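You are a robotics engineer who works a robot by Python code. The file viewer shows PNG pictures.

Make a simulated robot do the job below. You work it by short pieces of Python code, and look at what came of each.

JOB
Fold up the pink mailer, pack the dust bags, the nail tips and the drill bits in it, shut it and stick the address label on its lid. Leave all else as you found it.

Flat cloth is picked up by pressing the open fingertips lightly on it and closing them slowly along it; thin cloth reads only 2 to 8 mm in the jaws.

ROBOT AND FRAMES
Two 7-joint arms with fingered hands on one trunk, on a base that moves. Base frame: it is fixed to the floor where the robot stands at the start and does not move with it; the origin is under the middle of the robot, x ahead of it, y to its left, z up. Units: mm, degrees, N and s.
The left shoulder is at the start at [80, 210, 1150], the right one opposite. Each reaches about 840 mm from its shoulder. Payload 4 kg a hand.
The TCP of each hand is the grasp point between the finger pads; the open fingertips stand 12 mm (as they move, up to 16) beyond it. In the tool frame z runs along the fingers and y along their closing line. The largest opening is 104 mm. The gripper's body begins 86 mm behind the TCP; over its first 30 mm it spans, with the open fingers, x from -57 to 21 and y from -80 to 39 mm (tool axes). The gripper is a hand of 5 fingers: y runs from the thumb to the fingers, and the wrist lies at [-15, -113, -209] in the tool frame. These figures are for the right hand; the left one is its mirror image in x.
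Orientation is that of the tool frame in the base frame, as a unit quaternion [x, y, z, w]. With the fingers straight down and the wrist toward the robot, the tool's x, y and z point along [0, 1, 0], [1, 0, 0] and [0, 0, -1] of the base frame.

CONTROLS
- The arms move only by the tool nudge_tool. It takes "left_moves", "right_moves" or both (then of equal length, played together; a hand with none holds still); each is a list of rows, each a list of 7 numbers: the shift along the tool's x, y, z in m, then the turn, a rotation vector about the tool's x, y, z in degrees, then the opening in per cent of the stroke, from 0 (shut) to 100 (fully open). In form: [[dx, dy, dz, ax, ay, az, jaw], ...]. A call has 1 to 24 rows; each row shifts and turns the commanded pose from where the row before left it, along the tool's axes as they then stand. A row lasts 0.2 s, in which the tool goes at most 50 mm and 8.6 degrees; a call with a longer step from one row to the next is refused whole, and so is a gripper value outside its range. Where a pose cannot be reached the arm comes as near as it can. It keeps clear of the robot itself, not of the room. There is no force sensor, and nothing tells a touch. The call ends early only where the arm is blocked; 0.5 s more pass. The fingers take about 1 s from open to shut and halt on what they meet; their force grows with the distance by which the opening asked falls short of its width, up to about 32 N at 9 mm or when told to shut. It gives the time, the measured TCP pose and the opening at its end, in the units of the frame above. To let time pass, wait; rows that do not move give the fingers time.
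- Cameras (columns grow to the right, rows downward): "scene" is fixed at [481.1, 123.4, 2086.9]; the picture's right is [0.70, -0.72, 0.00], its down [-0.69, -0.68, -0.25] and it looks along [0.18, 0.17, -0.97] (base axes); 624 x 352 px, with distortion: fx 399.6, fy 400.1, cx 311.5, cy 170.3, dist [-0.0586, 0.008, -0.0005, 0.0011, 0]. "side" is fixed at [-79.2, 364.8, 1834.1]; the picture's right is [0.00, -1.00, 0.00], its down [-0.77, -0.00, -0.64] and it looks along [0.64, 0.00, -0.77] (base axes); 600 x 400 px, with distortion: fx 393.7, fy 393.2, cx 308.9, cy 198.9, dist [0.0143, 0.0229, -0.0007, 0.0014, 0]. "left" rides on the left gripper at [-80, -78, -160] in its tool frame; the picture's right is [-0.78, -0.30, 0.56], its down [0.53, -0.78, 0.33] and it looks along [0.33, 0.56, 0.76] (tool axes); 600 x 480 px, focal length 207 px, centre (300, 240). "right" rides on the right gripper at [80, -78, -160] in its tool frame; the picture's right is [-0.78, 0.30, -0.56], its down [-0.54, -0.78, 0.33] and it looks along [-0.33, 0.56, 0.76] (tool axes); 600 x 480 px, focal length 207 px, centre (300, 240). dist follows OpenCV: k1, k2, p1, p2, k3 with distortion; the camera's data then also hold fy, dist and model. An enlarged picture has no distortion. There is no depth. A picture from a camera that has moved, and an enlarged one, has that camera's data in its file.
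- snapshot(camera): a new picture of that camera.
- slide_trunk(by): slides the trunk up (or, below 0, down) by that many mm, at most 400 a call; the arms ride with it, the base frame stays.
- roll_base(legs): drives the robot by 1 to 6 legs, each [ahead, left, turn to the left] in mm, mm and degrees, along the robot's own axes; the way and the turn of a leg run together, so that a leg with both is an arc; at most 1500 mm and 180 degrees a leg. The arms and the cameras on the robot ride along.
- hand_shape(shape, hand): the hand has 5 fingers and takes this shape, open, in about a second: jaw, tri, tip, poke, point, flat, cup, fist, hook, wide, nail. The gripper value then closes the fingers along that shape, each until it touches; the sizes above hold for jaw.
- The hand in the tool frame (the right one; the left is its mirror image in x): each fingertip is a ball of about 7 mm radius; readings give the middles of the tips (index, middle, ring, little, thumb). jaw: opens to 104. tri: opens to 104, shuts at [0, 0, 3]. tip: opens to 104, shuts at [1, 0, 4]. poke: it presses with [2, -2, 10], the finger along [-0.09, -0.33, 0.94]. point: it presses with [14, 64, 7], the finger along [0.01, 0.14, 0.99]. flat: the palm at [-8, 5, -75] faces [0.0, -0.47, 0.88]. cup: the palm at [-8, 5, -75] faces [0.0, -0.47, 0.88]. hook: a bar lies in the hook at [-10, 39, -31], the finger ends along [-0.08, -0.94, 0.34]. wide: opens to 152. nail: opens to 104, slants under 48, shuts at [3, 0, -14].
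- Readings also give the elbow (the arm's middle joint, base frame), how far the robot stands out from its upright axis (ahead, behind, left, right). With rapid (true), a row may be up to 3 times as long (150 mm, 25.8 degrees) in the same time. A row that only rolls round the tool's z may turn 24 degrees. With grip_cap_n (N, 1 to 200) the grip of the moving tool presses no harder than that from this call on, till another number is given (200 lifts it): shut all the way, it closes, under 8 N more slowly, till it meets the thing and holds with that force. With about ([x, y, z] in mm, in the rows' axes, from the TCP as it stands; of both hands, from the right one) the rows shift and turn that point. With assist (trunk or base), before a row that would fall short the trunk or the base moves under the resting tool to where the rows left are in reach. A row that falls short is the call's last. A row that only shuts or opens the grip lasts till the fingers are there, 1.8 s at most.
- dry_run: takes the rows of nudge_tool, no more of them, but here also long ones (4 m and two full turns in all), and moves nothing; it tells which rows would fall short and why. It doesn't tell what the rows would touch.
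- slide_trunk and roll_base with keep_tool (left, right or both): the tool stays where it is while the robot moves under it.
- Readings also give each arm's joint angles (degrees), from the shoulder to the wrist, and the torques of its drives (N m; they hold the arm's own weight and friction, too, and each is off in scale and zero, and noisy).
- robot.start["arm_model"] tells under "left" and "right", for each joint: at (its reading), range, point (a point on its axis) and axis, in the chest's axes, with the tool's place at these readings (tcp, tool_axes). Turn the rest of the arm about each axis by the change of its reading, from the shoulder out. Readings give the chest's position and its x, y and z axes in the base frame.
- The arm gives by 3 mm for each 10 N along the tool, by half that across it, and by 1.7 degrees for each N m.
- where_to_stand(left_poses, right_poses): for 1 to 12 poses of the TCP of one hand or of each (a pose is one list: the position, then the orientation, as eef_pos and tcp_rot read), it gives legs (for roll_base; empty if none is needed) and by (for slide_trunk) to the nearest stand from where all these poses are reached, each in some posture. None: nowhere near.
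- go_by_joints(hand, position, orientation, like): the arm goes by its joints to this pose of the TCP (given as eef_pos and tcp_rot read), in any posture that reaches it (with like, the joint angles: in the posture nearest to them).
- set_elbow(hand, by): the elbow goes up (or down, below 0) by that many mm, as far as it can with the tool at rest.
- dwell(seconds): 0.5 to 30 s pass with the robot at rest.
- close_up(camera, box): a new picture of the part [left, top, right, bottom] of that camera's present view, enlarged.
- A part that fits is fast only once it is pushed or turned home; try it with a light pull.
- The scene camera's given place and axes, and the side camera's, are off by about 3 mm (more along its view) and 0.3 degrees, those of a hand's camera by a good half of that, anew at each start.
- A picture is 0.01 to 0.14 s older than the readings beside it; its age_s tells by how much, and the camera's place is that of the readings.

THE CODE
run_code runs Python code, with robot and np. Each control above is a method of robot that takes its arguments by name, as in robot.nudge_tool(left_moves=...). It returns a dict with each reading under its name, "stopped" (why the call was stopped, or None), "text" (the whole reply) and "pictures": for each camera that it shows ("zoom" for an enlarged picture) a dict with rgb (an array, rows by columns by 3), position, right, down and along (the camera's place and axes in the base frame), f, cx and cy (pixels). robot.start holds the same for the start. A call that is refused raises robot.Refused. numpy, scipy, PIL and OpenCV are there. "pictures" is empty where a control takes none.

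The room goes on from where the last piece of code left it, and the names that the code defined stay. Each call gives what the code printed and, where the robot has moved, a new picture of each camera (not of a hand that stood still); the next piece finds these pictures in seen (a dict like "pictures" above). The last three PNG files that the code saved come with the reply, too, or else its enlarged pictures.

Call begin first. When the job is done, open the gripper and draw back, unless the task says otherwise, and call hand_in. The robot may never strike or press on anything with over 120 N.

Request:
begin()

```text
The code runs in /workdir/runs/start0.
clock: 0.0
left_eef_pos: [460.0, 384.2, 980.4]
left_tcp_rot: [0.707, 0.707, -0.002, 0.0]
left_opening: 103.6
left_shape: jaw
left_fingertips: [[-5.5, 58.3, 2.8], [11.0, 59.0, 3.2], [28.5, 60.0, 0.1], [42.0, 56.6, -18.0], [-0.4, -58.5, 1.9]]
left_joint angles: [41.8, 44.4, -7.7, 106.4, 28.3, -115.1, -14.4]
left_joint torques: [-0.36, 9.58, 1.3, 2.89, 0.21, 0.75, -0.06]
left_elbow: [224.4, 343.1, 920.8]
right_eef_pos: [523.7, -90.0, 1017.9]
right_tcp_rot: [0.707, 0.707, 0.0, -0.001]
right_opening: 103.9
right_shape: jaw
right_fingertips: [[5.4, 57.9, 2.3], [-10.6, 59.1, 4.0], [-27.9, 59.2, -0.5], [-43.0, 56.7, -18.7], [0.4, -58.7, 2.1]]
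right_joint angles: [-26.3, 53.4, 11.1, 100.6, -20.9, -115.1, 1.3]
right_joint torques: [-0.12, 10.94, -1.03, 3.87, 0.0, 0.79, -0.03]
right_elbow: [284.2, -105.6, 954.4]
trunk travel left (down, up): [-525.0, 315.0]
robot x, y, heading: [1.8, -1.1, -0.2]
stands out: [600.0, 270.0, 447.0, 295.0]
chest position: [2.6, 2.4, 1149.5]
chest axes: [[1.0, 0.0, -0.0026], [0.0, 1.0, -0.0011], [0.0026, 0.0011, 1.0]]
at 0 s; pictures: scene, right, left, side
```

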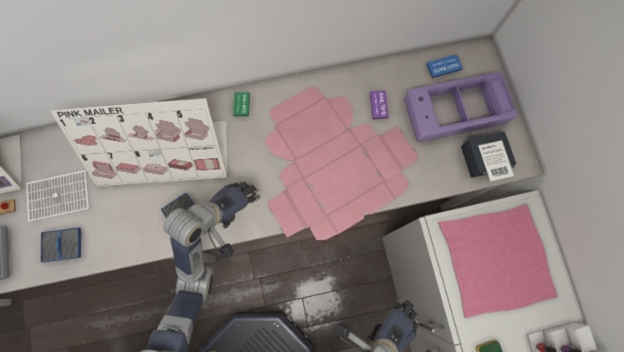

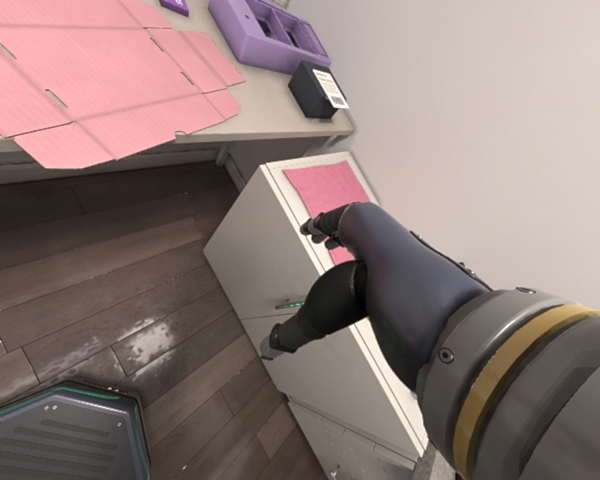

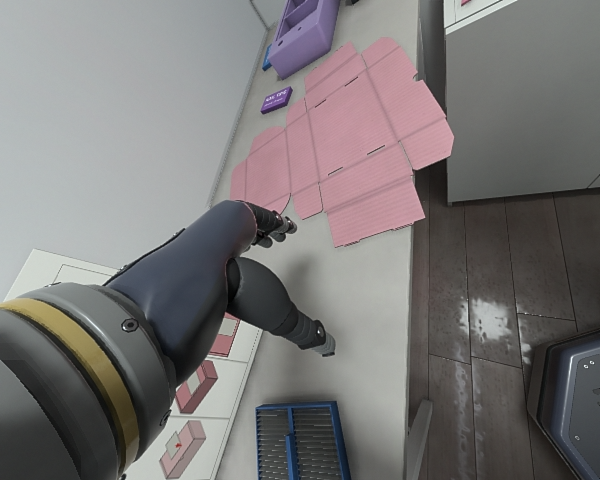

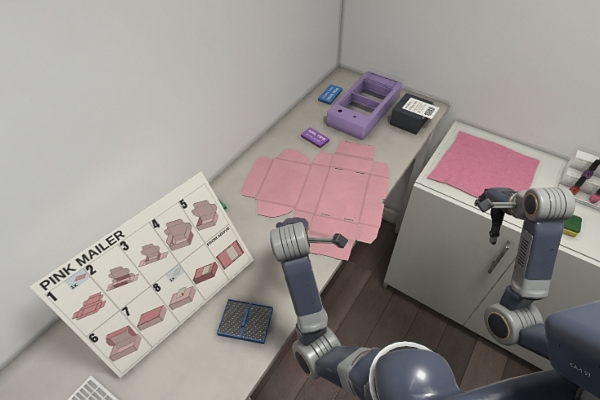

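```python
from PIL import Image
import cv2
def save(p,name,scale=1):
    im=Image.fromarray(p['rgb'].astype(np.uint8))
    if scale!=1: im=im.resize((int(im.width*scale),int(im.height*scale)),Image.LANCZOS)
    im.save(name)
def zoom(cam,box,name,scale=1):
    r=robot.close_up(camera=cam,box=box)
    p=r['pictures']['zoom']; save(p,name,scale); return p
z1=zoom('scene',[45,85,235,195],'a.png')
z2=zoom('side',[20,165,260,385],'b.png')
z3=zoom('scene',[255,75,435,250],'c.png')
print(z1['rgb'].shape, {k:v for k,v in z1.items() if k!='rgb'})
print(robot.start.keys())
print(robot.start['arm_model'])
```

```text
(350, 624, 3) {'position': array([ 481.1,  123.4, 2086.9]), 'right': array([ 0.698 , -0.7161,  0.    ]), 'down': array([-0.6941, -0.6765, -0.246 ]), 'along': array([ 0.1761,  0.1717, -0.9693]), 'f': 1236.9, 'cx': 856.0, 'cy': 271.3, 'age_s': 0.117}
dict_keys(['stopped', 'text', 'clock', 'left_eef_pos', 'left_tcp_rot', 'left_opening', 'left_shape', 'left_fingertips', 'left_joint angles', 'left_joint torques', 'left_elbow', 'right_eef_pos', 'right_tcp_rot', 'right_opening', 'right_shape', 'right_fingertips', 'right_joint angles', 'right_joint torques', 'right_elbow', 'trunk travel left (down, up)', 'robot x, y, heading', 'stands out', 'chest position', 'chest axes', 'pictures', 'arm_model'])
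{'left': {'at': [41.75, 44.37, -7.66, 106.43, 28.31, -115.08, -14.4], 'range': [[-107.0, 107.0], [-66.0, 124.0], [-147.0, 147.0], [2.0, 147.0], [-164.0, 164.0], [-115.0, 115.0], [-172.0, 172.0]], 'point': [[76.8, 208.7, 70.5], [77.0, 208.8, 0.5], [124.1, 250.8, -63.6], [221.8, 341.3, -227.3], [250.7, 351.8, -134.1], [340.9, 397.6, 43.0], [383.2, 397.6, -12.7]], 'axis': [[-0.0026, -0.0011, 1.0], [0.6659, -0.746, 0.0009], [-0.5236, -0.4665, 0.7129], [0.5891, -0.8027, -0.0926], [-0.4422, -0.2244, -0.8684], [0.1979, -0.9687, 0.1495], [-0.6049, -0.0007, 0.7963]], 'slides': [False, False, False, False, False, False, False], 'tcp': [455.2, 382.7, -165.8], 'tool_axes': [[0.0, 1.0, 0.0009], [1.0, 0.0, 0.0039], [0.0039, 0.0009, -1.0]]}, 'right': {'at': [-26.28, 53.41, 11.1, 100.62, -20.88, -115.1, 1.26], 'range': [[-107.0, 107.0], [-66.0, 124.0], [-147.0, 147.0], [2.0, 147.0], [-164.0, 164.0], [-115.0, 115.0], [-172.0, 172.0]], 'point': [[76.8, -211.3, 70.1], [77.0, -211.2, 0.1], [141.9, -179.2, -53.4], [281.3, -106.1, -193.9], [309.4, -111.6, -100.1], [404.1, -107.8, 80.6], [446.5, -107.7, 24.8]], 'axis': [[0.0026, 0.0011, -1.0], [0.4428, -0.8966, 0.0002], [0.7215, 0.3562, -0.5938], [0.3321, -0.9305, -0.1546], [0.4642, 0.0185, 0.8855], [0.0177, -0.9998, 0.0116], [0.6049, 0.0014, -0.7963]], 'slides': [False, False, False, False, False, False, False], 'tcp': [518.4, -92.5, -128.2], 'tool_axes': [[-0.0002, 1.0, 0.0016], [1.0, 0.0002, 0.0039], [0.0039, 0.0016, -1.0]]}}
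at 0 s; pictures: a.png, b.png, c.png
```

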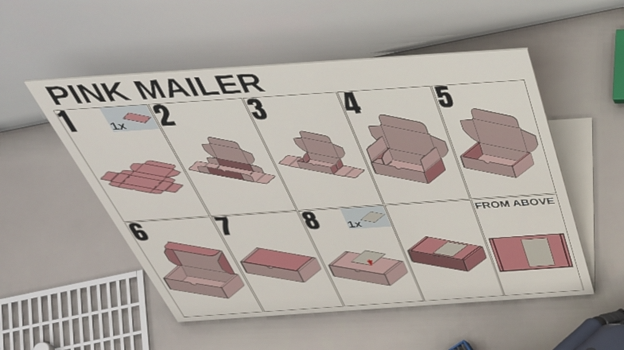

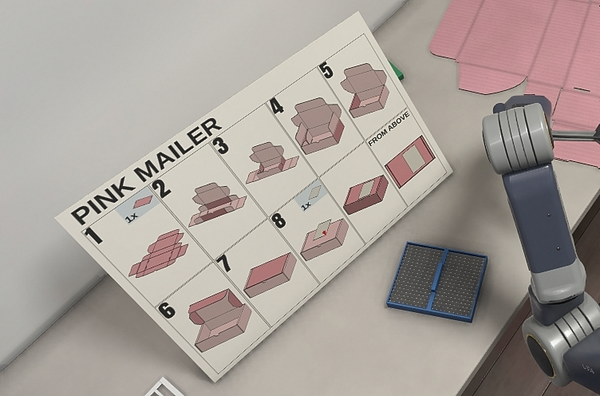

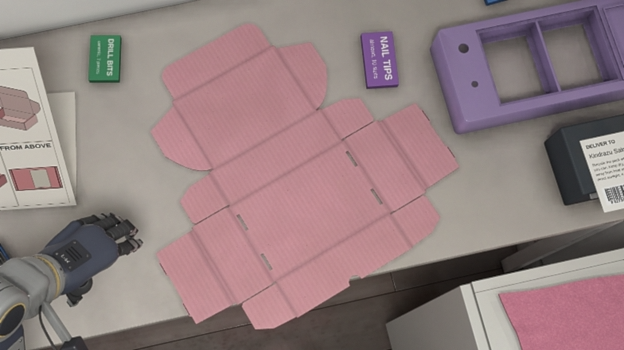

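```python
zoom('scene',[65,105,155,155],'a.png',1.6)
zoom('scene',[130,100,220,150],'b.png',1.6)
zoom('scene',[80,140,170,190],'c.png',1.6)
```

```text
at 0 s; pictures: a.png, b.png, c.png
```

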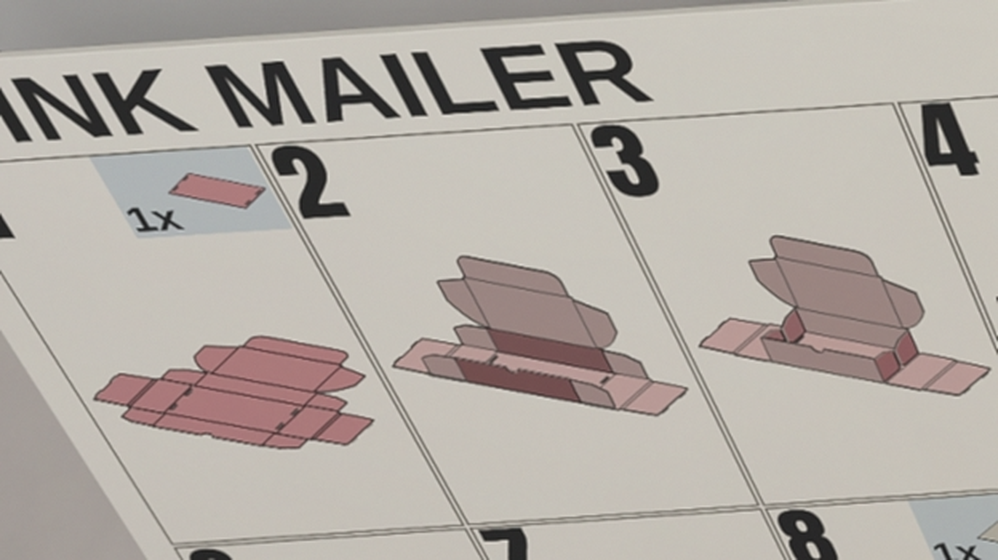

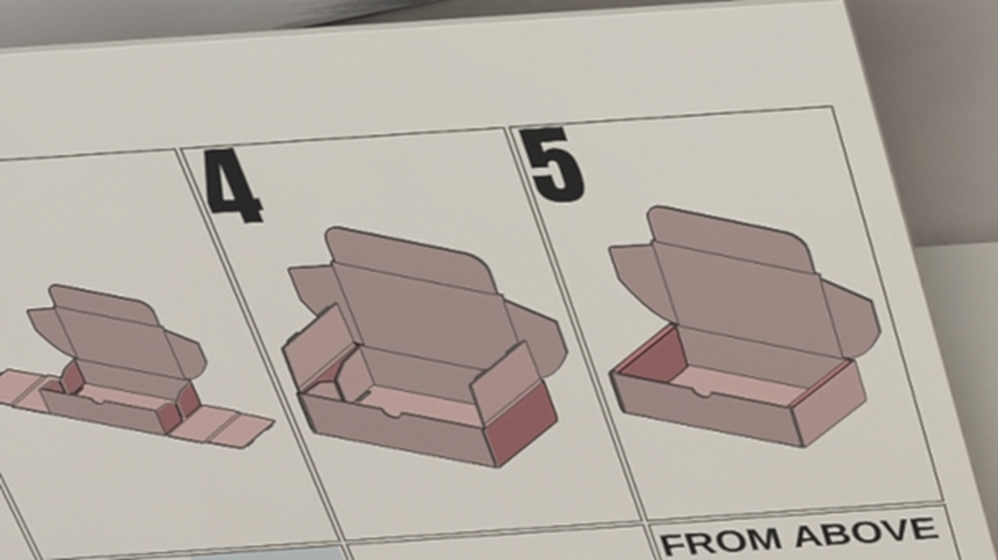

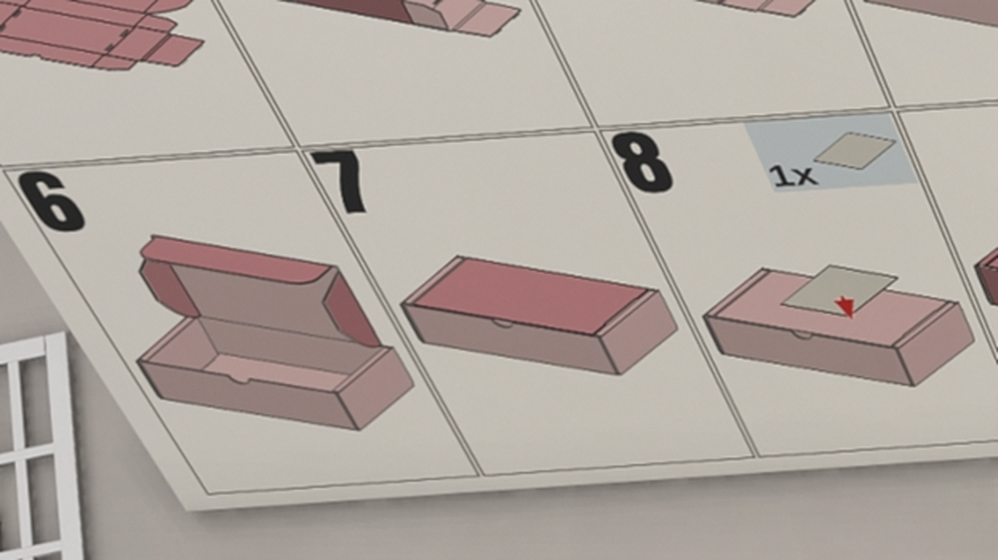

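```python
zoom('scene',[140,135,230,185],'a.png',1.6)
zoom('scene',[440,120,545,190],'b.png',1.6)
zoom('scene',[355,40,525,145],'c.png',1.6)
```

```text
at 0 s; pictures: a.png, b.png, c.png
```

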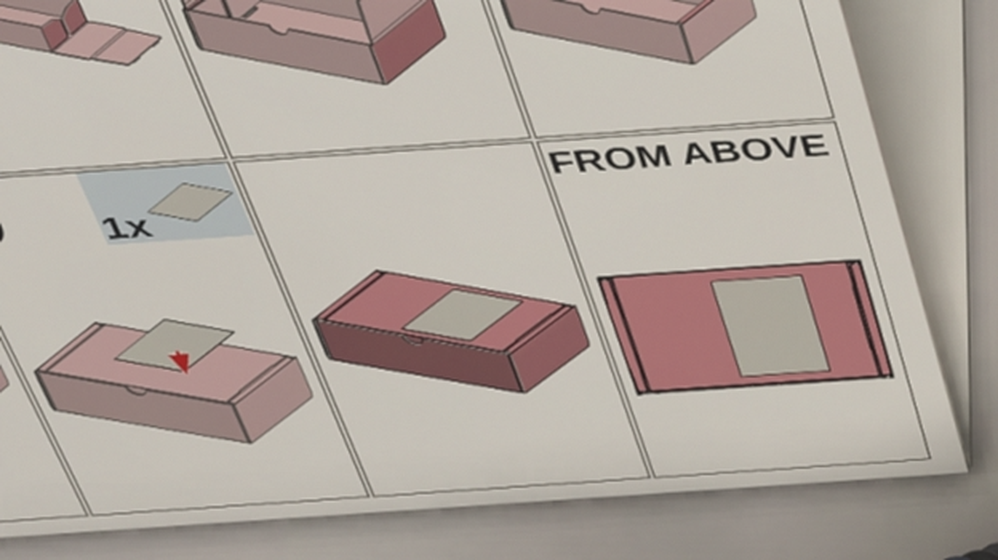

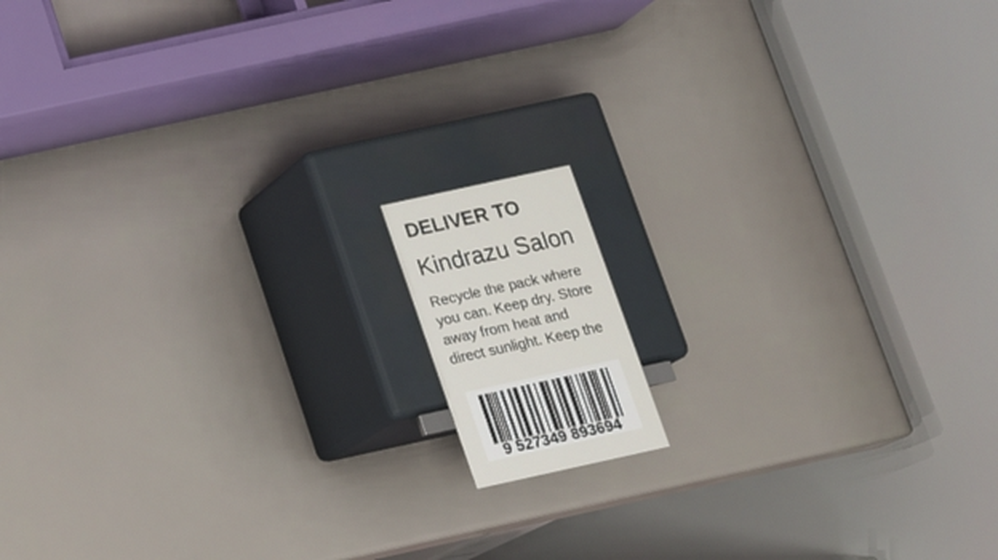

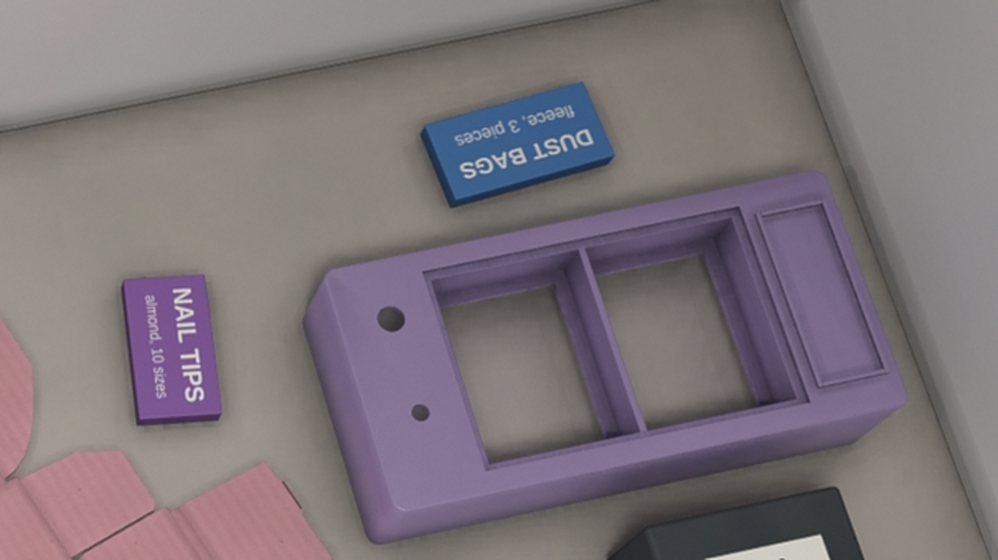

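```python
from scipy.spatial.transform import Rotation as Rot
np.set_printoptions(precision=1,suppress=True)
P0=robot.start['pictures']
for k,p in P0.items(): print(k,{a:b for a,b in p.items() if a!='rgb'})
def camR(p):
    M=np.array([p['right'],p['down'],p['along']],float)
    U,S,Vt=np.linalg.svd(M); return U@Vt
def proj(p,X):
    X=np.atleast_2d(np.array(X,float)); c=(X-np.array(p['position']))@camR(p).T
    x=c[:,0]/c[:,2]; y=c[:,1]/c[:,2]
    if 'dist' in p and p['dist'] is not None:
        k1,k2,p1,p2,k3=p['dist']; r2=x*x+y*y; f=1+k1*r2+k2*r2*r2+k3*r2**3
        x,y=x*f+2*p1*x*y+p2*(r2+2*x*x), y*f+p1*(r2+2*y*y)+2*p2*x*y
    return np.stack([p['f']*x+p['cx'],p.get('fy',p['f'])*y+p['cy']],1)
def ray(p,uv):
    x=(uv[0]-p['cx'])/p['f']; y=(uv[1]-p['cy'])/p.get('fy',p['f'])
    if 'dist' in p and p['dist'] is not None:
        x,y=cv2.undistortPoints(np.array([[[x,y]]],float),np.eye(3),np.array(p['dist'],float))[0,0]
    d=camR(p).T@np.array([x,y,1.]); return np.array(p['position'],float),d/np.linalg.norm(d)
def onz(p,uv,z):
    o,d=ray(p,uv); return o+d*(z-o[2])/d[2]
def tri(obs):
    A=np.zeros((3,3));b=np.zeros(3);rs=[]
    for p,uv in obs:
        o,d=ray(p,uv);M=np.eye(3)-np.outer(d,d);A+=M;b+=M@o;rs.append((o,M))
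    X=np.linalg.solve(A,b); return X,[round(float(np.linalg.norm(M@(X-o))),1) for o,M in rs]
zs=zoom('scene',[255,75,435,250],'a.png',2)
zd=zoom('side',[235,130,400,270],'b.png',2)
zl=zoom('left',[220,20,470,260],'c.png',2)
```

```text
scene {'position': array([ 481.1,  123.4, 2086.9]), 'right': array([ 0.7, -0.7,  0. ]), 'down': array([-0.7, -0.7, -0.2]), 'along': array([ 0.2,  0.2, -1. ]), 'f': 399.6, 'cx': 311.5, 'cy': 170.3, 'fy': 400.1, 'dist': array([-0.1,  0. , -0. ,  0. ,  0. ]), 'model': 'radial', 'age_s': 0.117}
right {'position': array([ 447.4,  -10.4, 1179.6]), 'right': array([ 0.3, -0.8,  0.6]), 'down': array([-0.8, -0.5, -0.3]), 'along': array([ 0.6, -0.3, -0.8]), 'f': 206.7, 'cx': 300.0, 'cy': 240.0, 'age_s': 0.106}
left {'position': array([ 383.3,  304.4, 1141.1]), 'right': array([-0.3, -0.8, -0.6]), 'down': array([-0.8,  0.5, -0.3]), 'along': array([ 0.6,  0.3, -0.8]), 'f': 206.7, 'cx': 300.0, 'cy': 240.0, 'age_s': 0.129}
side {'position': array([ -79.2,  364.8, 1834.1]), 'right': array([ 0., -1.,  0.]), 'down': array([-0.8, -0. , -0.6]), 'along': array([ 0.6,  0. , -0.8]), 'f': 393.7, 'cx': 308.9, 'cy': 198.9, 'fy': 393.2, 'dist': array([ 0.,  0., -0.,  0.,  0.]), 'model': 'radial', 'age_s': 0.112}
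at 0 s; pictures: a.png, b.png, c.png
```

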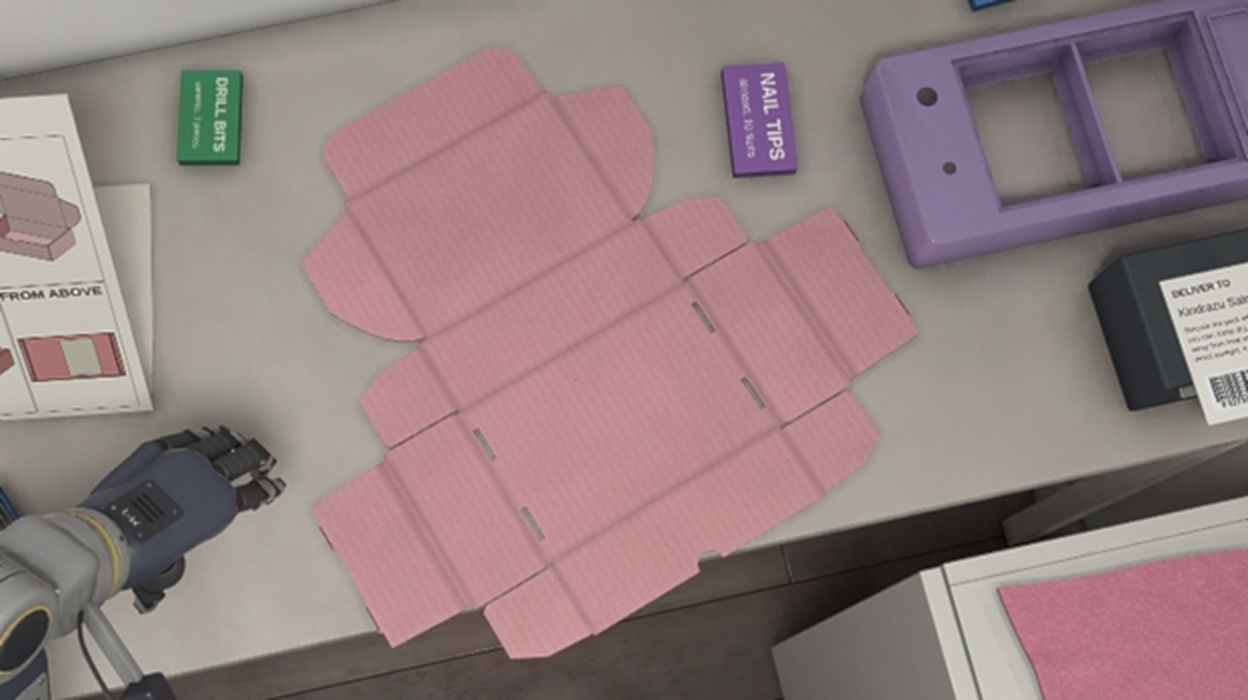

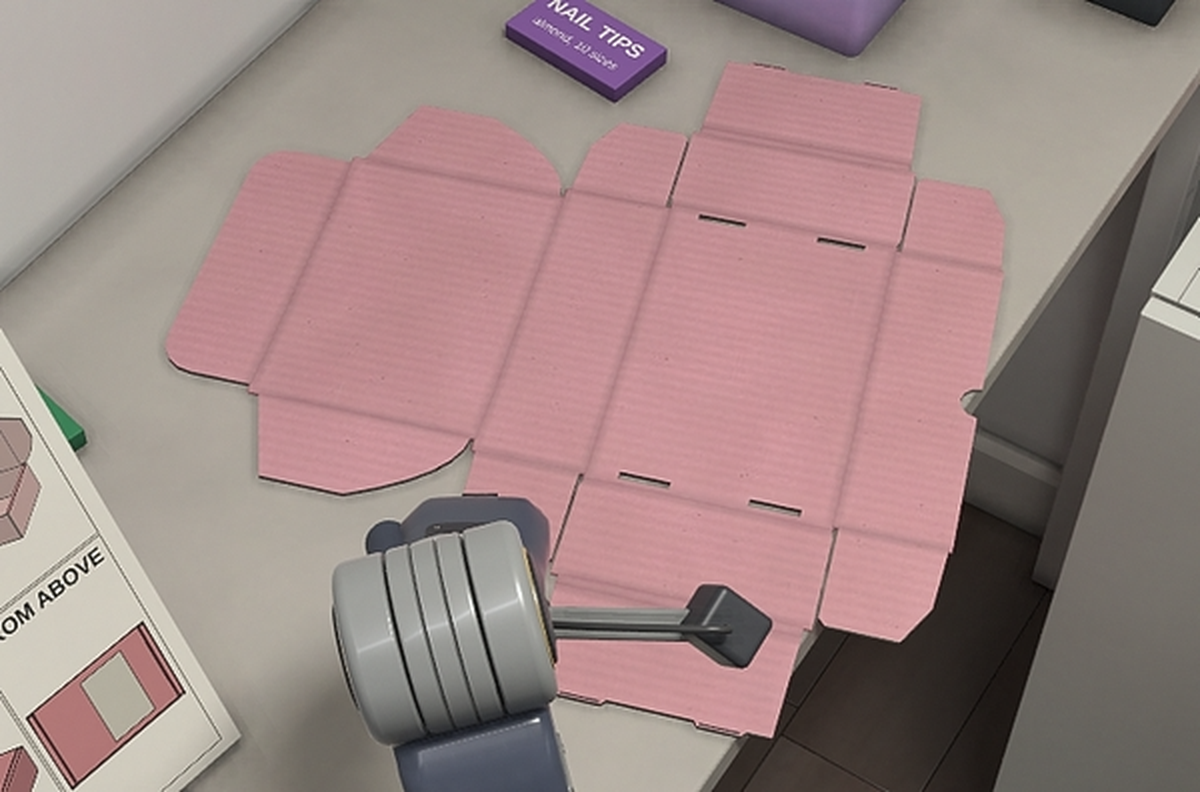

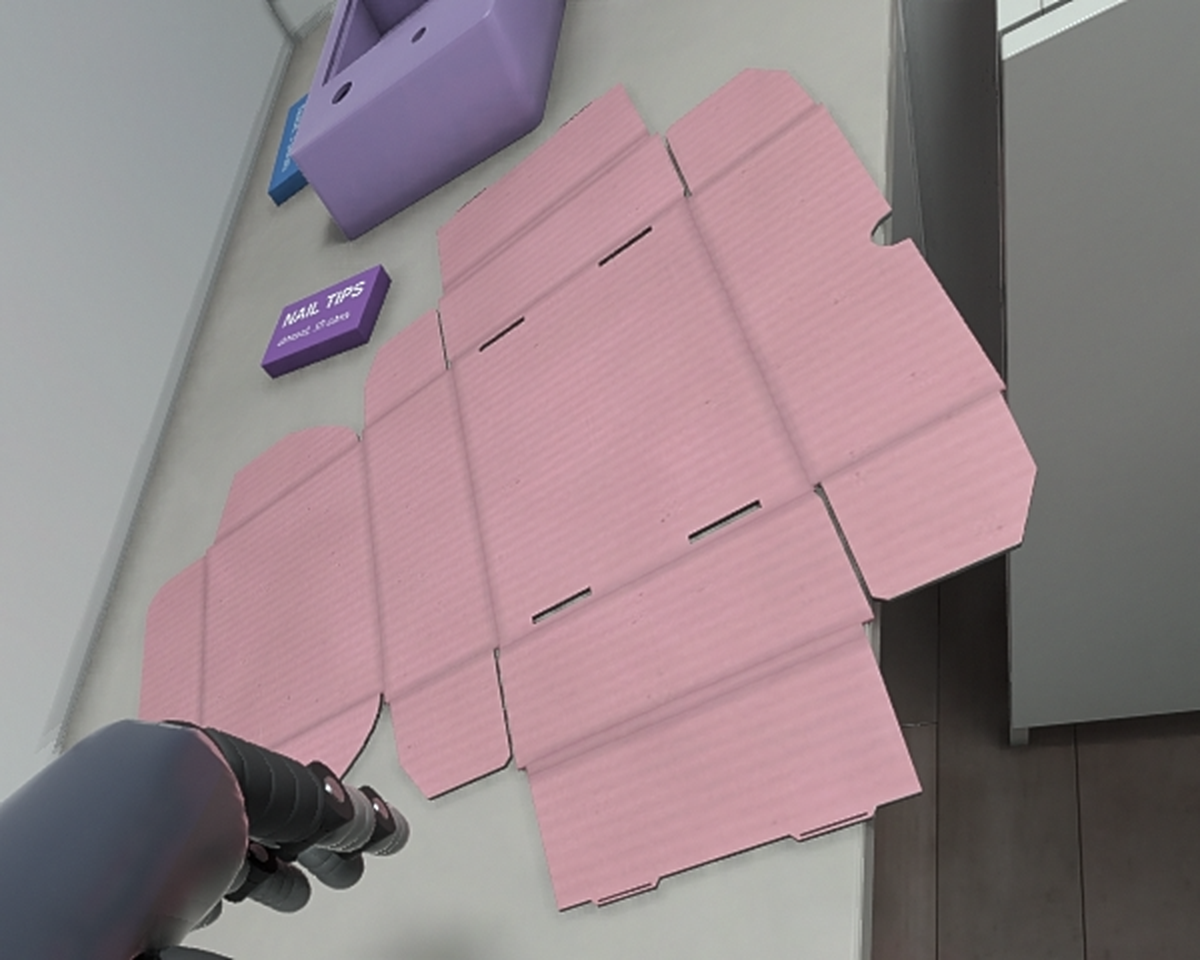

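```python
def h(uv,s=2): return ((uv[0]+.5)/s-.5,(uv[1]+.5)/s-.5)
pts={'A':[(552,566),(835,528),(818,486)],'B':[(458,411),(582,474),(497,648)],'C':[(685,279),(670,206),(447,368)],'D':[(783,427),(900,250),(689,196)],'E':[(393,647),(774,737),(921,792)],'F':[(918,335),(921,97),(623,85)]}
W={}
for k,v in pts.items():
    X,e=tri([(zs,h(v[0])),(zd,h(v[1])),(zl,h(v[2]))]); W[k]=X; print(k,X,e, tri([(zs,h(v[0])),(zd,h(v[1]))]))
```

```text
A [633.9 209.  857.5] [5.3, 5.2, 3.5] (array([635.1, 208.6, 849.6]), [4.5, 4.5])
B [669.5 347.  859.9] [4.8, 4.9, 3.8] (array([672. , 347.4, 849.6]), [3.6, 3.6])
C [874.3 292.4 862.6] [5.3, 5.3, 4.1] (array([880.5, 292.3, 848.9]), [3.4, 3.4])
D [839.1 154.3 860.9] [5.3, 5.9, 3.6] (array([844.3, 153.2, 848.3]), [4.2, 4.2])
E [504.7 251.7 852.8] [3.7, 2.7, 2.8] (array([503.8, 251.4, 850.8]), [2.9, 2.9])
F [970.9 127.4 861.6] [5.6, 6.3, 2.8] (array([977.4, 126.3, 849.9]), [4.9, 4.9])
at 0 s; pictures: none, as the robot has not moved
```

```python
def ortho(p,z,org,ex,ey,xr,yr,s=1.0,grid=50,name=None):
    # image: right=ex, up=ey
    xs=np.arange(xr[0],xr[1],1/s); ys=np.arange(yr[1],yr[0],-1/s)
    Xg,Yg=np.meshgrid(xs,ys); ex=np.array(ex,float); ey=np.array(ey,float)
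    Pw=np.array([org[0],org[1],z])[None]+Xg.reshape(-1,1)*ex[None]+Yg.reshape(-1,1)*ey[None]
    uv=proj(p,Pw).reshape(len(ys),len(xs),2).astype(np.float32)
    im=cv2.remap(p['rgb'].astype(np.uint8),uv[...,0],uv[...,1],cv2.INTER_CUBIC)
    im=np.ascontiguousarray(im)
    if grid:
        ov=im.copy()
        for gx in np.arange(np.ceil(xr[0]/grid)*grid,xr[1],grid):
            u=int(round((gx-xr[0])*s)); cv2.line(ov,(u,0),(u,im.shape[0]),(0,255,255),1); cv2.putText(im,str(int(gx)),(u+2,12),0,0.4,(255,255,0),1);cv2.putText(ov,str(int(gx)),(u+2,12),0,0.4,(255,255,0),1)
        for gy in np.arange(np.ceil(yr[0]/grid)*grid,yr[1],grid):
            v=int(round((yr[1]-gy)*s)); cv2.line(ov,(0,v),(im.shape[1],v),(0,255,255),1); cv2.putText(im,str(int(gy)),(2,v-2),0,0.4,(255,255,0),1);cv2.putText(ov,str(int(gy)),(2,v-2),0,0.4,(255,255,0),1)
        im=cv2.addWeighted(im,0.7,ov,0.3,0)
    if name: Image.fromarray(im).save(name)
    return im
ortho(P0['scene'],850,(0,0),(1,0,0),(0,1,0),(-400,1500),(-600,1200),0.6,100,'a.png')
ortho(zs,850,(0,0),(1,0,0),(0,1,0),(450,1100),(30,680),1.7,50,'b.png');
```

```text
at 0 s; pictures: a.png, b.png
```

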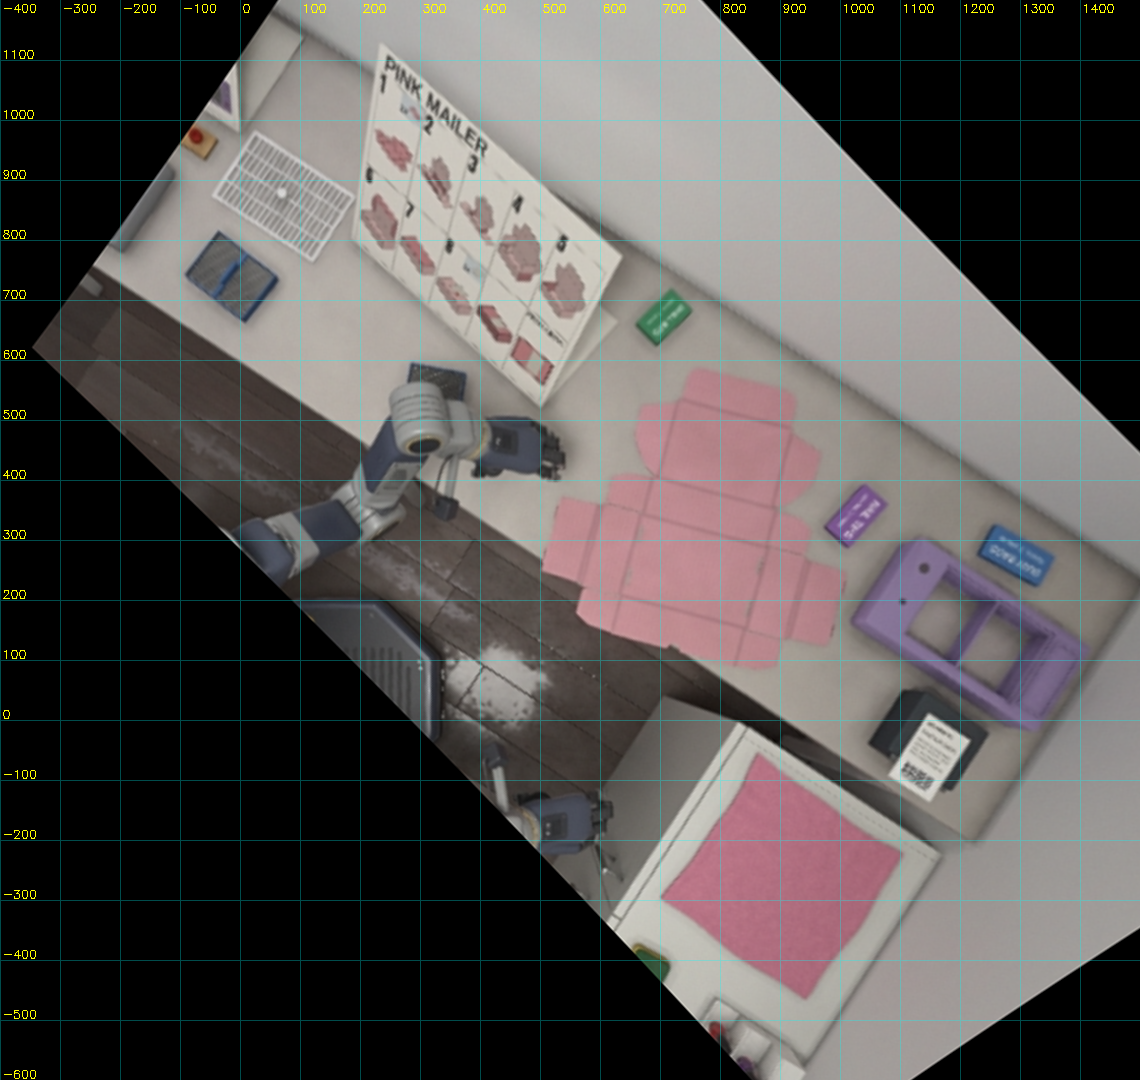

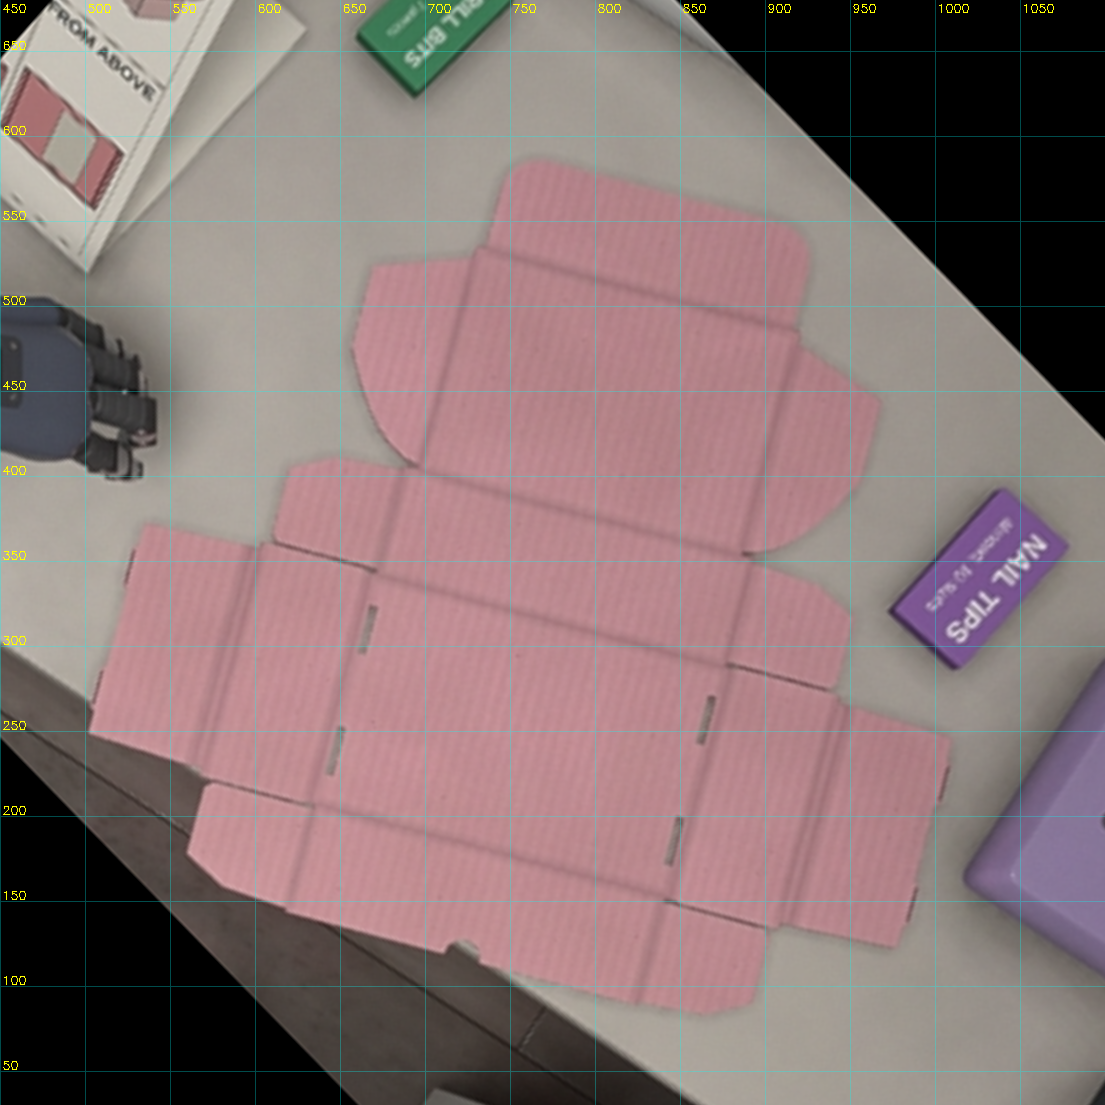

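```python
S=dict(robot.start)
def upd(r):
    for k,v in r.items():
        if k not in('pictures',): S[k]=v
    if r.get('stopped'): print('STOPPED',r['stopped'])
    return r
r=upd(robot.slide_trunk(by=170)); print(r['text'])
r=upd(robot.roll_base(legs=[[0,0,57]])); print(r['text'])
```

```text
clock: 2.6
left_eef_pos: [461.1, 386.8, 1149.1]
left_tcp_rot: [0.707, 0.707, -0.002, 0.0]
left_opening: 103.6
left_shape: jaw
left_fingertips: [[-5.5, 58.3, 2.8], [11.0, 59.0, 3.2], [28.5, 60.0, 0.1], [42.0, 56.6, -18.0], [-0.4, -58.5, 1.9]]
left_joint angles: [41.8, 44.4, -7.7, 106.4, 28.3, -115.1, -14.4]
left_joint torques: [-0.29, 9.75, 1.41, 2.72, 0.24, 0.68, -0.05]
left_elbow: [225.9, 340.6, 1092.1]
right_eef_pos: [524.2, -89.7, 1189.5]
right_tcp_rot: [0.707, 0.707, -0.001, 0.0]
right_opening: 103.9
right_shape: jaw
right_fingertips: [[5.4, 57.9, 2.3], [-10.6, 59.1, 4.0], [-27.9, 59.2, -0.5], [-43.0, 56.7, -18.7], [0.4, -58.7, 2.1]]
right_joint angles: [-26.3, 53.4, 11.1, 100.6, -20.9, -115.2, 1.2]
right_joint torques: [0.21, 11.6, -1.48, 3.59, -0.08, 0.7, -0.07]
right_elbow: [285.2, -103.7, 1127.4]
trunk travel left (down, up): [-695.0, 145.0]
robot x, y, heading: [1.8, -1.1, -0.2]
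stands out: [600.0, 270.0, 448.0, 295.0]
chest position: [3.7, 1.6, 1319.3]
chest axes: [[1.0, 0.0, -0.0027], [0.0, 1.0, -0.0011], [0.0027, 0.0011, 1.0]]
clock: 5.4
left_eef_pos: [-72.4, 597.3, 1150.3]
left_tcp_rot: [0.284, 0.959, -0.001, 0.001]
left_opening: 103.6
left_shape: jaw
left_fingertips: [[-5.5, 58.3, 2.8], [11.0, 59.0, 3.2], [28.5, 60.0, 0.1], [42.0, 56.6, -18.0], [-0.4, -58.5, 1.9]]
left_joint angles: [41.7, 44.4, -7.6, 106.4, 28.4, -115.2, -14.3]
left_joint torques: [-0.73, 9.86, 1.11, 2.77, 0.2, 0.75, -0.07]
left_elbow: [-165.3, 374.2, 1091.8]
right_eef_pos: [360.9, 389.2, 1188.6]
right_tcp_rot: [0.285, 0.959, -0.002, 0.001]
right_opening: 103.9
right_shape: jaw
right_fingertips: [[5.4, 57.9, 2.3], [-10.6, 59.1, 4.0], [-27.9, 59.2, -0.5], [-43.0, 56.7, -18.7], [0.4, -58.7, 2.1]]
right_joint angles: [-26.2, 53.5, 11.1, 100.6, -21.0, -115.2, 1.1]
right_joint torques: [0.23, 10.73, -0.99, 3.93, 0.01, 0.8, -0.04]
right_elbow: [245.1, 178.7, 1125.6]
trunk travel left (down, up): [-695.0, 145.0]
robot x, y, heading: [2.8, 1.7, 56.9]
stands out: [600.0, 270.0, 448.0, 294.0]
chest position: [0.2, 3.4, 1319.0]
chest axes: [[0.5448, 0.8385, -0.0024], [-0.8385, 0.5448, -0.0017], [-0.0001, 0.0029, 1.0]]
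at 5 s; pictures: scene, right, left, side
```

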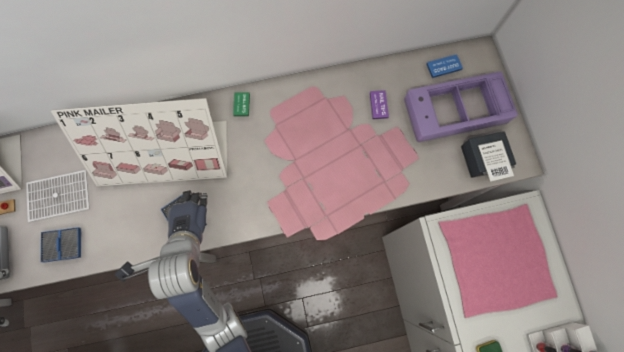

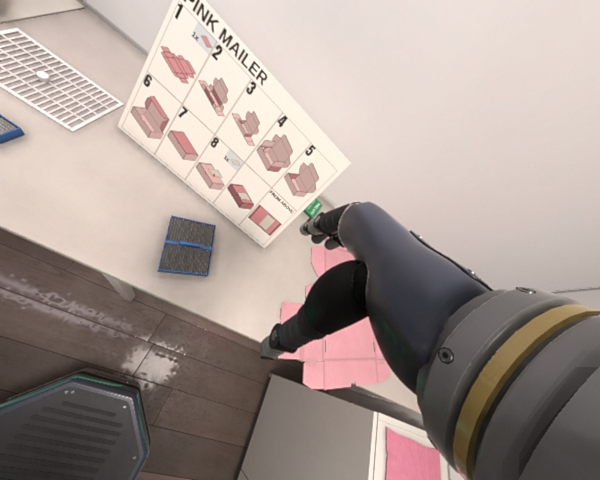

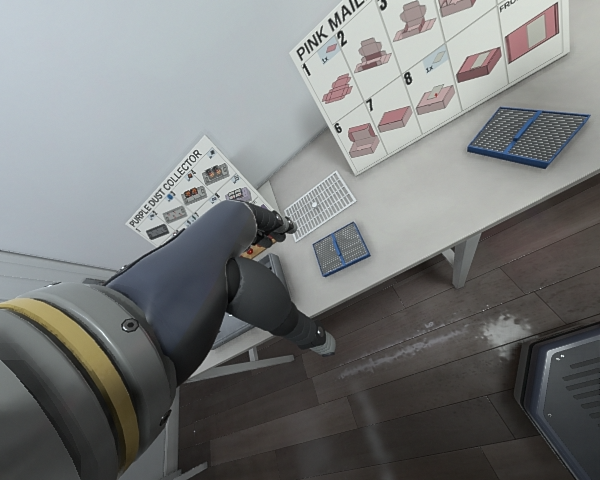

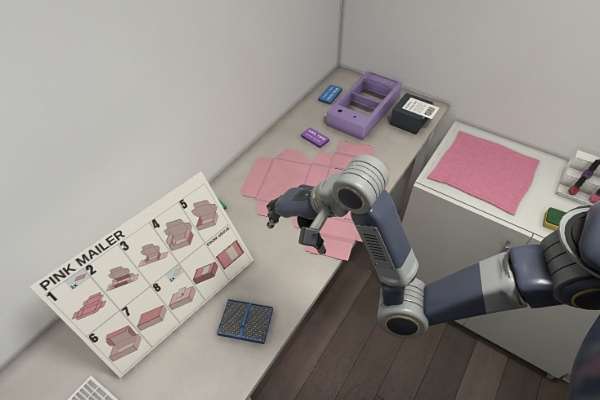

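```python
print(tri([(P0['scene'],(420,219)),(P0['side'],(414,180))]))
print(tri([(P0['scene'],(541,191)),(P0['side'],(456,122))]))
e1=onz(P0['scene'],(0,293),850); e2=onz(P0['scene'],(542,177),850); print(e1,e2,np.degrees(np.arctan2(*(e2-e1)[[1,0]])))
TA=np.radians(-33.2); TO=np.array([730,120,0.]); RT=Rot.from_euler('z',TA).as_matrix()
def T2W(p): return TO+RT@np.array(p,float)
def W2T(p): return RT.T@(np.array(p,float)-TO)
def top(p,z=850,xr=(-500,600),yr=(-250,620),s=1,grid=50,name=None): return ortho(p,z,TO,RT[:,0],RT[:,1],xr,yr,s,grid,name)
top(P0['scene'],850,(-800,650),(-500,620),0.8,100,'a.png')
top(P0['side'],850,(-800,650),(-700,620),0.8,100,'b.png')
print(W2T(tri([(P0['scene'],(420,219)),(P0['side'],(414,180))])[0]), W2T([2.8,1.7,0]))
```

```text
(array([840.5,  -3.7, 821.7]), [8.1, 8.1])
(array([1219.3, -250.3,  766.5]), [6.6, 6.6])
[-244.9  758.7  850. ] [1210.3 -207.3  850. ] -33.57845111127826
[160.2 -43.  821.7] [-543.7 -497.2    0. ]
at 5 s; pictures: a.png, b.png
```

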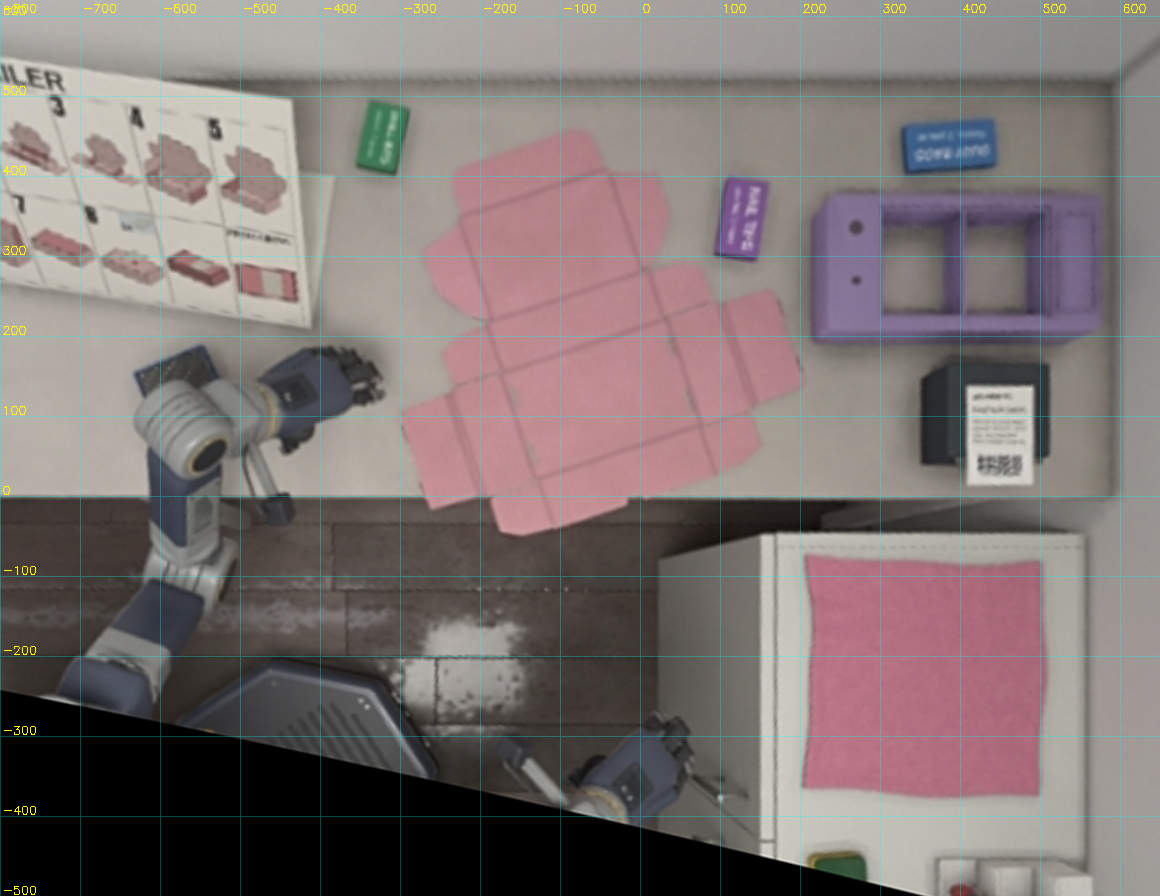

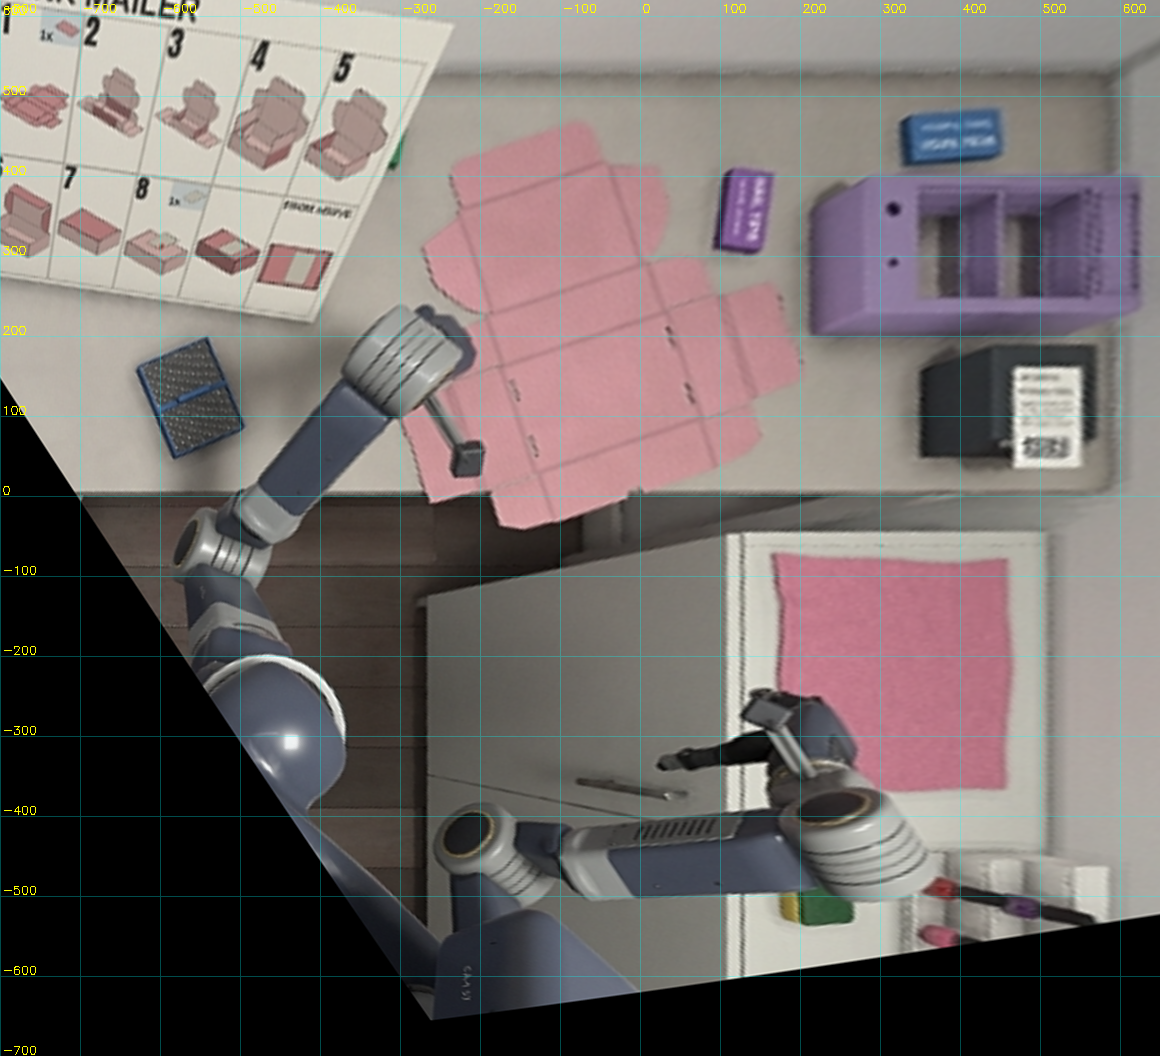

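```python
r=upd(robot.roll_base(legs=[[0,-360,0],[80,0,0]])); print(r['text'])
print(W2T([*S['robot x, y, heading'][:2],0]))
AM=robot.start['arm_model']
def fk(hand,q,full=False):
    m=AM[hand]; R=np.eye(3); t=np.zeros(3); pts=[];axs=[]
    for i in range(7):
        a=np.array(m['axis'][i]);a=a/np.linalg.norm(a); p=np.array(m['point'][i])
        pts.append(R@p+t); axs.append(R@a)
        Ri=Rot.from_rotvec(a*np.radians(q[i]-m['at'][i])).as_matrix()
        t=R@(p-Ri@p)+t; R=R@Ri
    pos=R@np.array(m['tcp'])+t; Rt=R@np.array(m['tool_axes']).T
    return (pos,Rt,np.array(pts),np.array(axs)) if full else (pos,Rt)
def chest(): return np.array(S['chest position']),np.array(S['chest axes']).T
for hd in('left','right'):
    p,R=fk(hd,S[hd+'_joint angles']); c,C=chest(); print(c+C@p,S[hd+'_eef_pos'])
    p,R,pts,axs=fk(hd,AM[hd]['at'],True); print([(R.T@(x-p)).round() for x in pts[4:]], np.linalg.norm(pts[3]-pts[1]),np.linalg.norm(pts[5]-pts[3]))
print(type(S['left_eef_pos']),repr(S['left_tcp_rot']),list(S['left_tcp_rot']))
```

```text
clock: 9.1
left_eef_pos: [274.9, 465.0, 1150.2]
left_tcp_rot: [0.283, 0.959, -0.002, 0.001]
left_opening: 103.6
left_shape: jaw
left_fingertips: [[-5.5, 58.3, 2.8], [11.0, 59.0, 3.2], [28.5, 60.0, 0.1], [42.0, 56.6, -18.0], [-0.4, -58.5, 1.9]]
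left_joint angles: [41.8, 44.5, -7.6, 106.5, 28.4, -115.3, -14.4]
left_joint torques: [0.09, 9.08, 1.5, 3.05, 0.27, 0.67, -0.11]
left_elbow: [181.0, 241.2, 1093.6]
right_eef_pos: [708.0, 260.8, 1189.5]
right_tcp_rot: [0.283, 0.959, -0.002, 0.0]
right_opening: 103.8
right_shape: jaw
right_fingertips: [[5.4, 57.9, 2.3], [-10.6, 59.1, 4.0], [-27.9, 59.2, -0.5], [-43.0, 56.7, -18.7], [0.4, -58.7, 2.1]]
right_joint angles: [-26.3, 53.5, 11.1, 100.7, -21.0, -115.4, 1.2]
right_joint torques: [-0.17, 10.62, -1.49, 3.85, -0.1, 0.71, -0.05]
right_elbow: [589.4, 50.5, 1126.2]
trunk travel left (down, up): [-695.0, 145.0]
robot x, y, heading: [351.2, -127.8, 57.0]
stands out: [601.0, 270.0, 448.0, 295.0]
chest position: [348.8, -125.5, 1319.1]
chest axes: [[0.5424, 0.8401, -0.0035], [-0.8401, 0.5424, -0.001], [0.0011, 0.0035, 1.0]]
[-181.3 -414.8    0. ]
[ 273.5  463.4 1152.2] [274.9, 465.0, 1150.2]
[array([ -31., -204.,  -33.]), array([  15., -113., -209.]), array([  15.,  -71., -153.])] 300.6927501620217 300.6935150614326
[ 707.3  258.4 1189.6] [708.0, 260.8, 1189.5]
[array([ -19., -209.,  -29.]), array([ -15., -113., -209.]), array([ -15.,  -71., -153.])] 300.70001662786785 300.72076749037467
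<class 'list'> [0.283, 0.959, -0.002, 0.001] [0.283, 0.959, -0.002, 0.001]
at 9 s; pictures: scene, right, left, side
```

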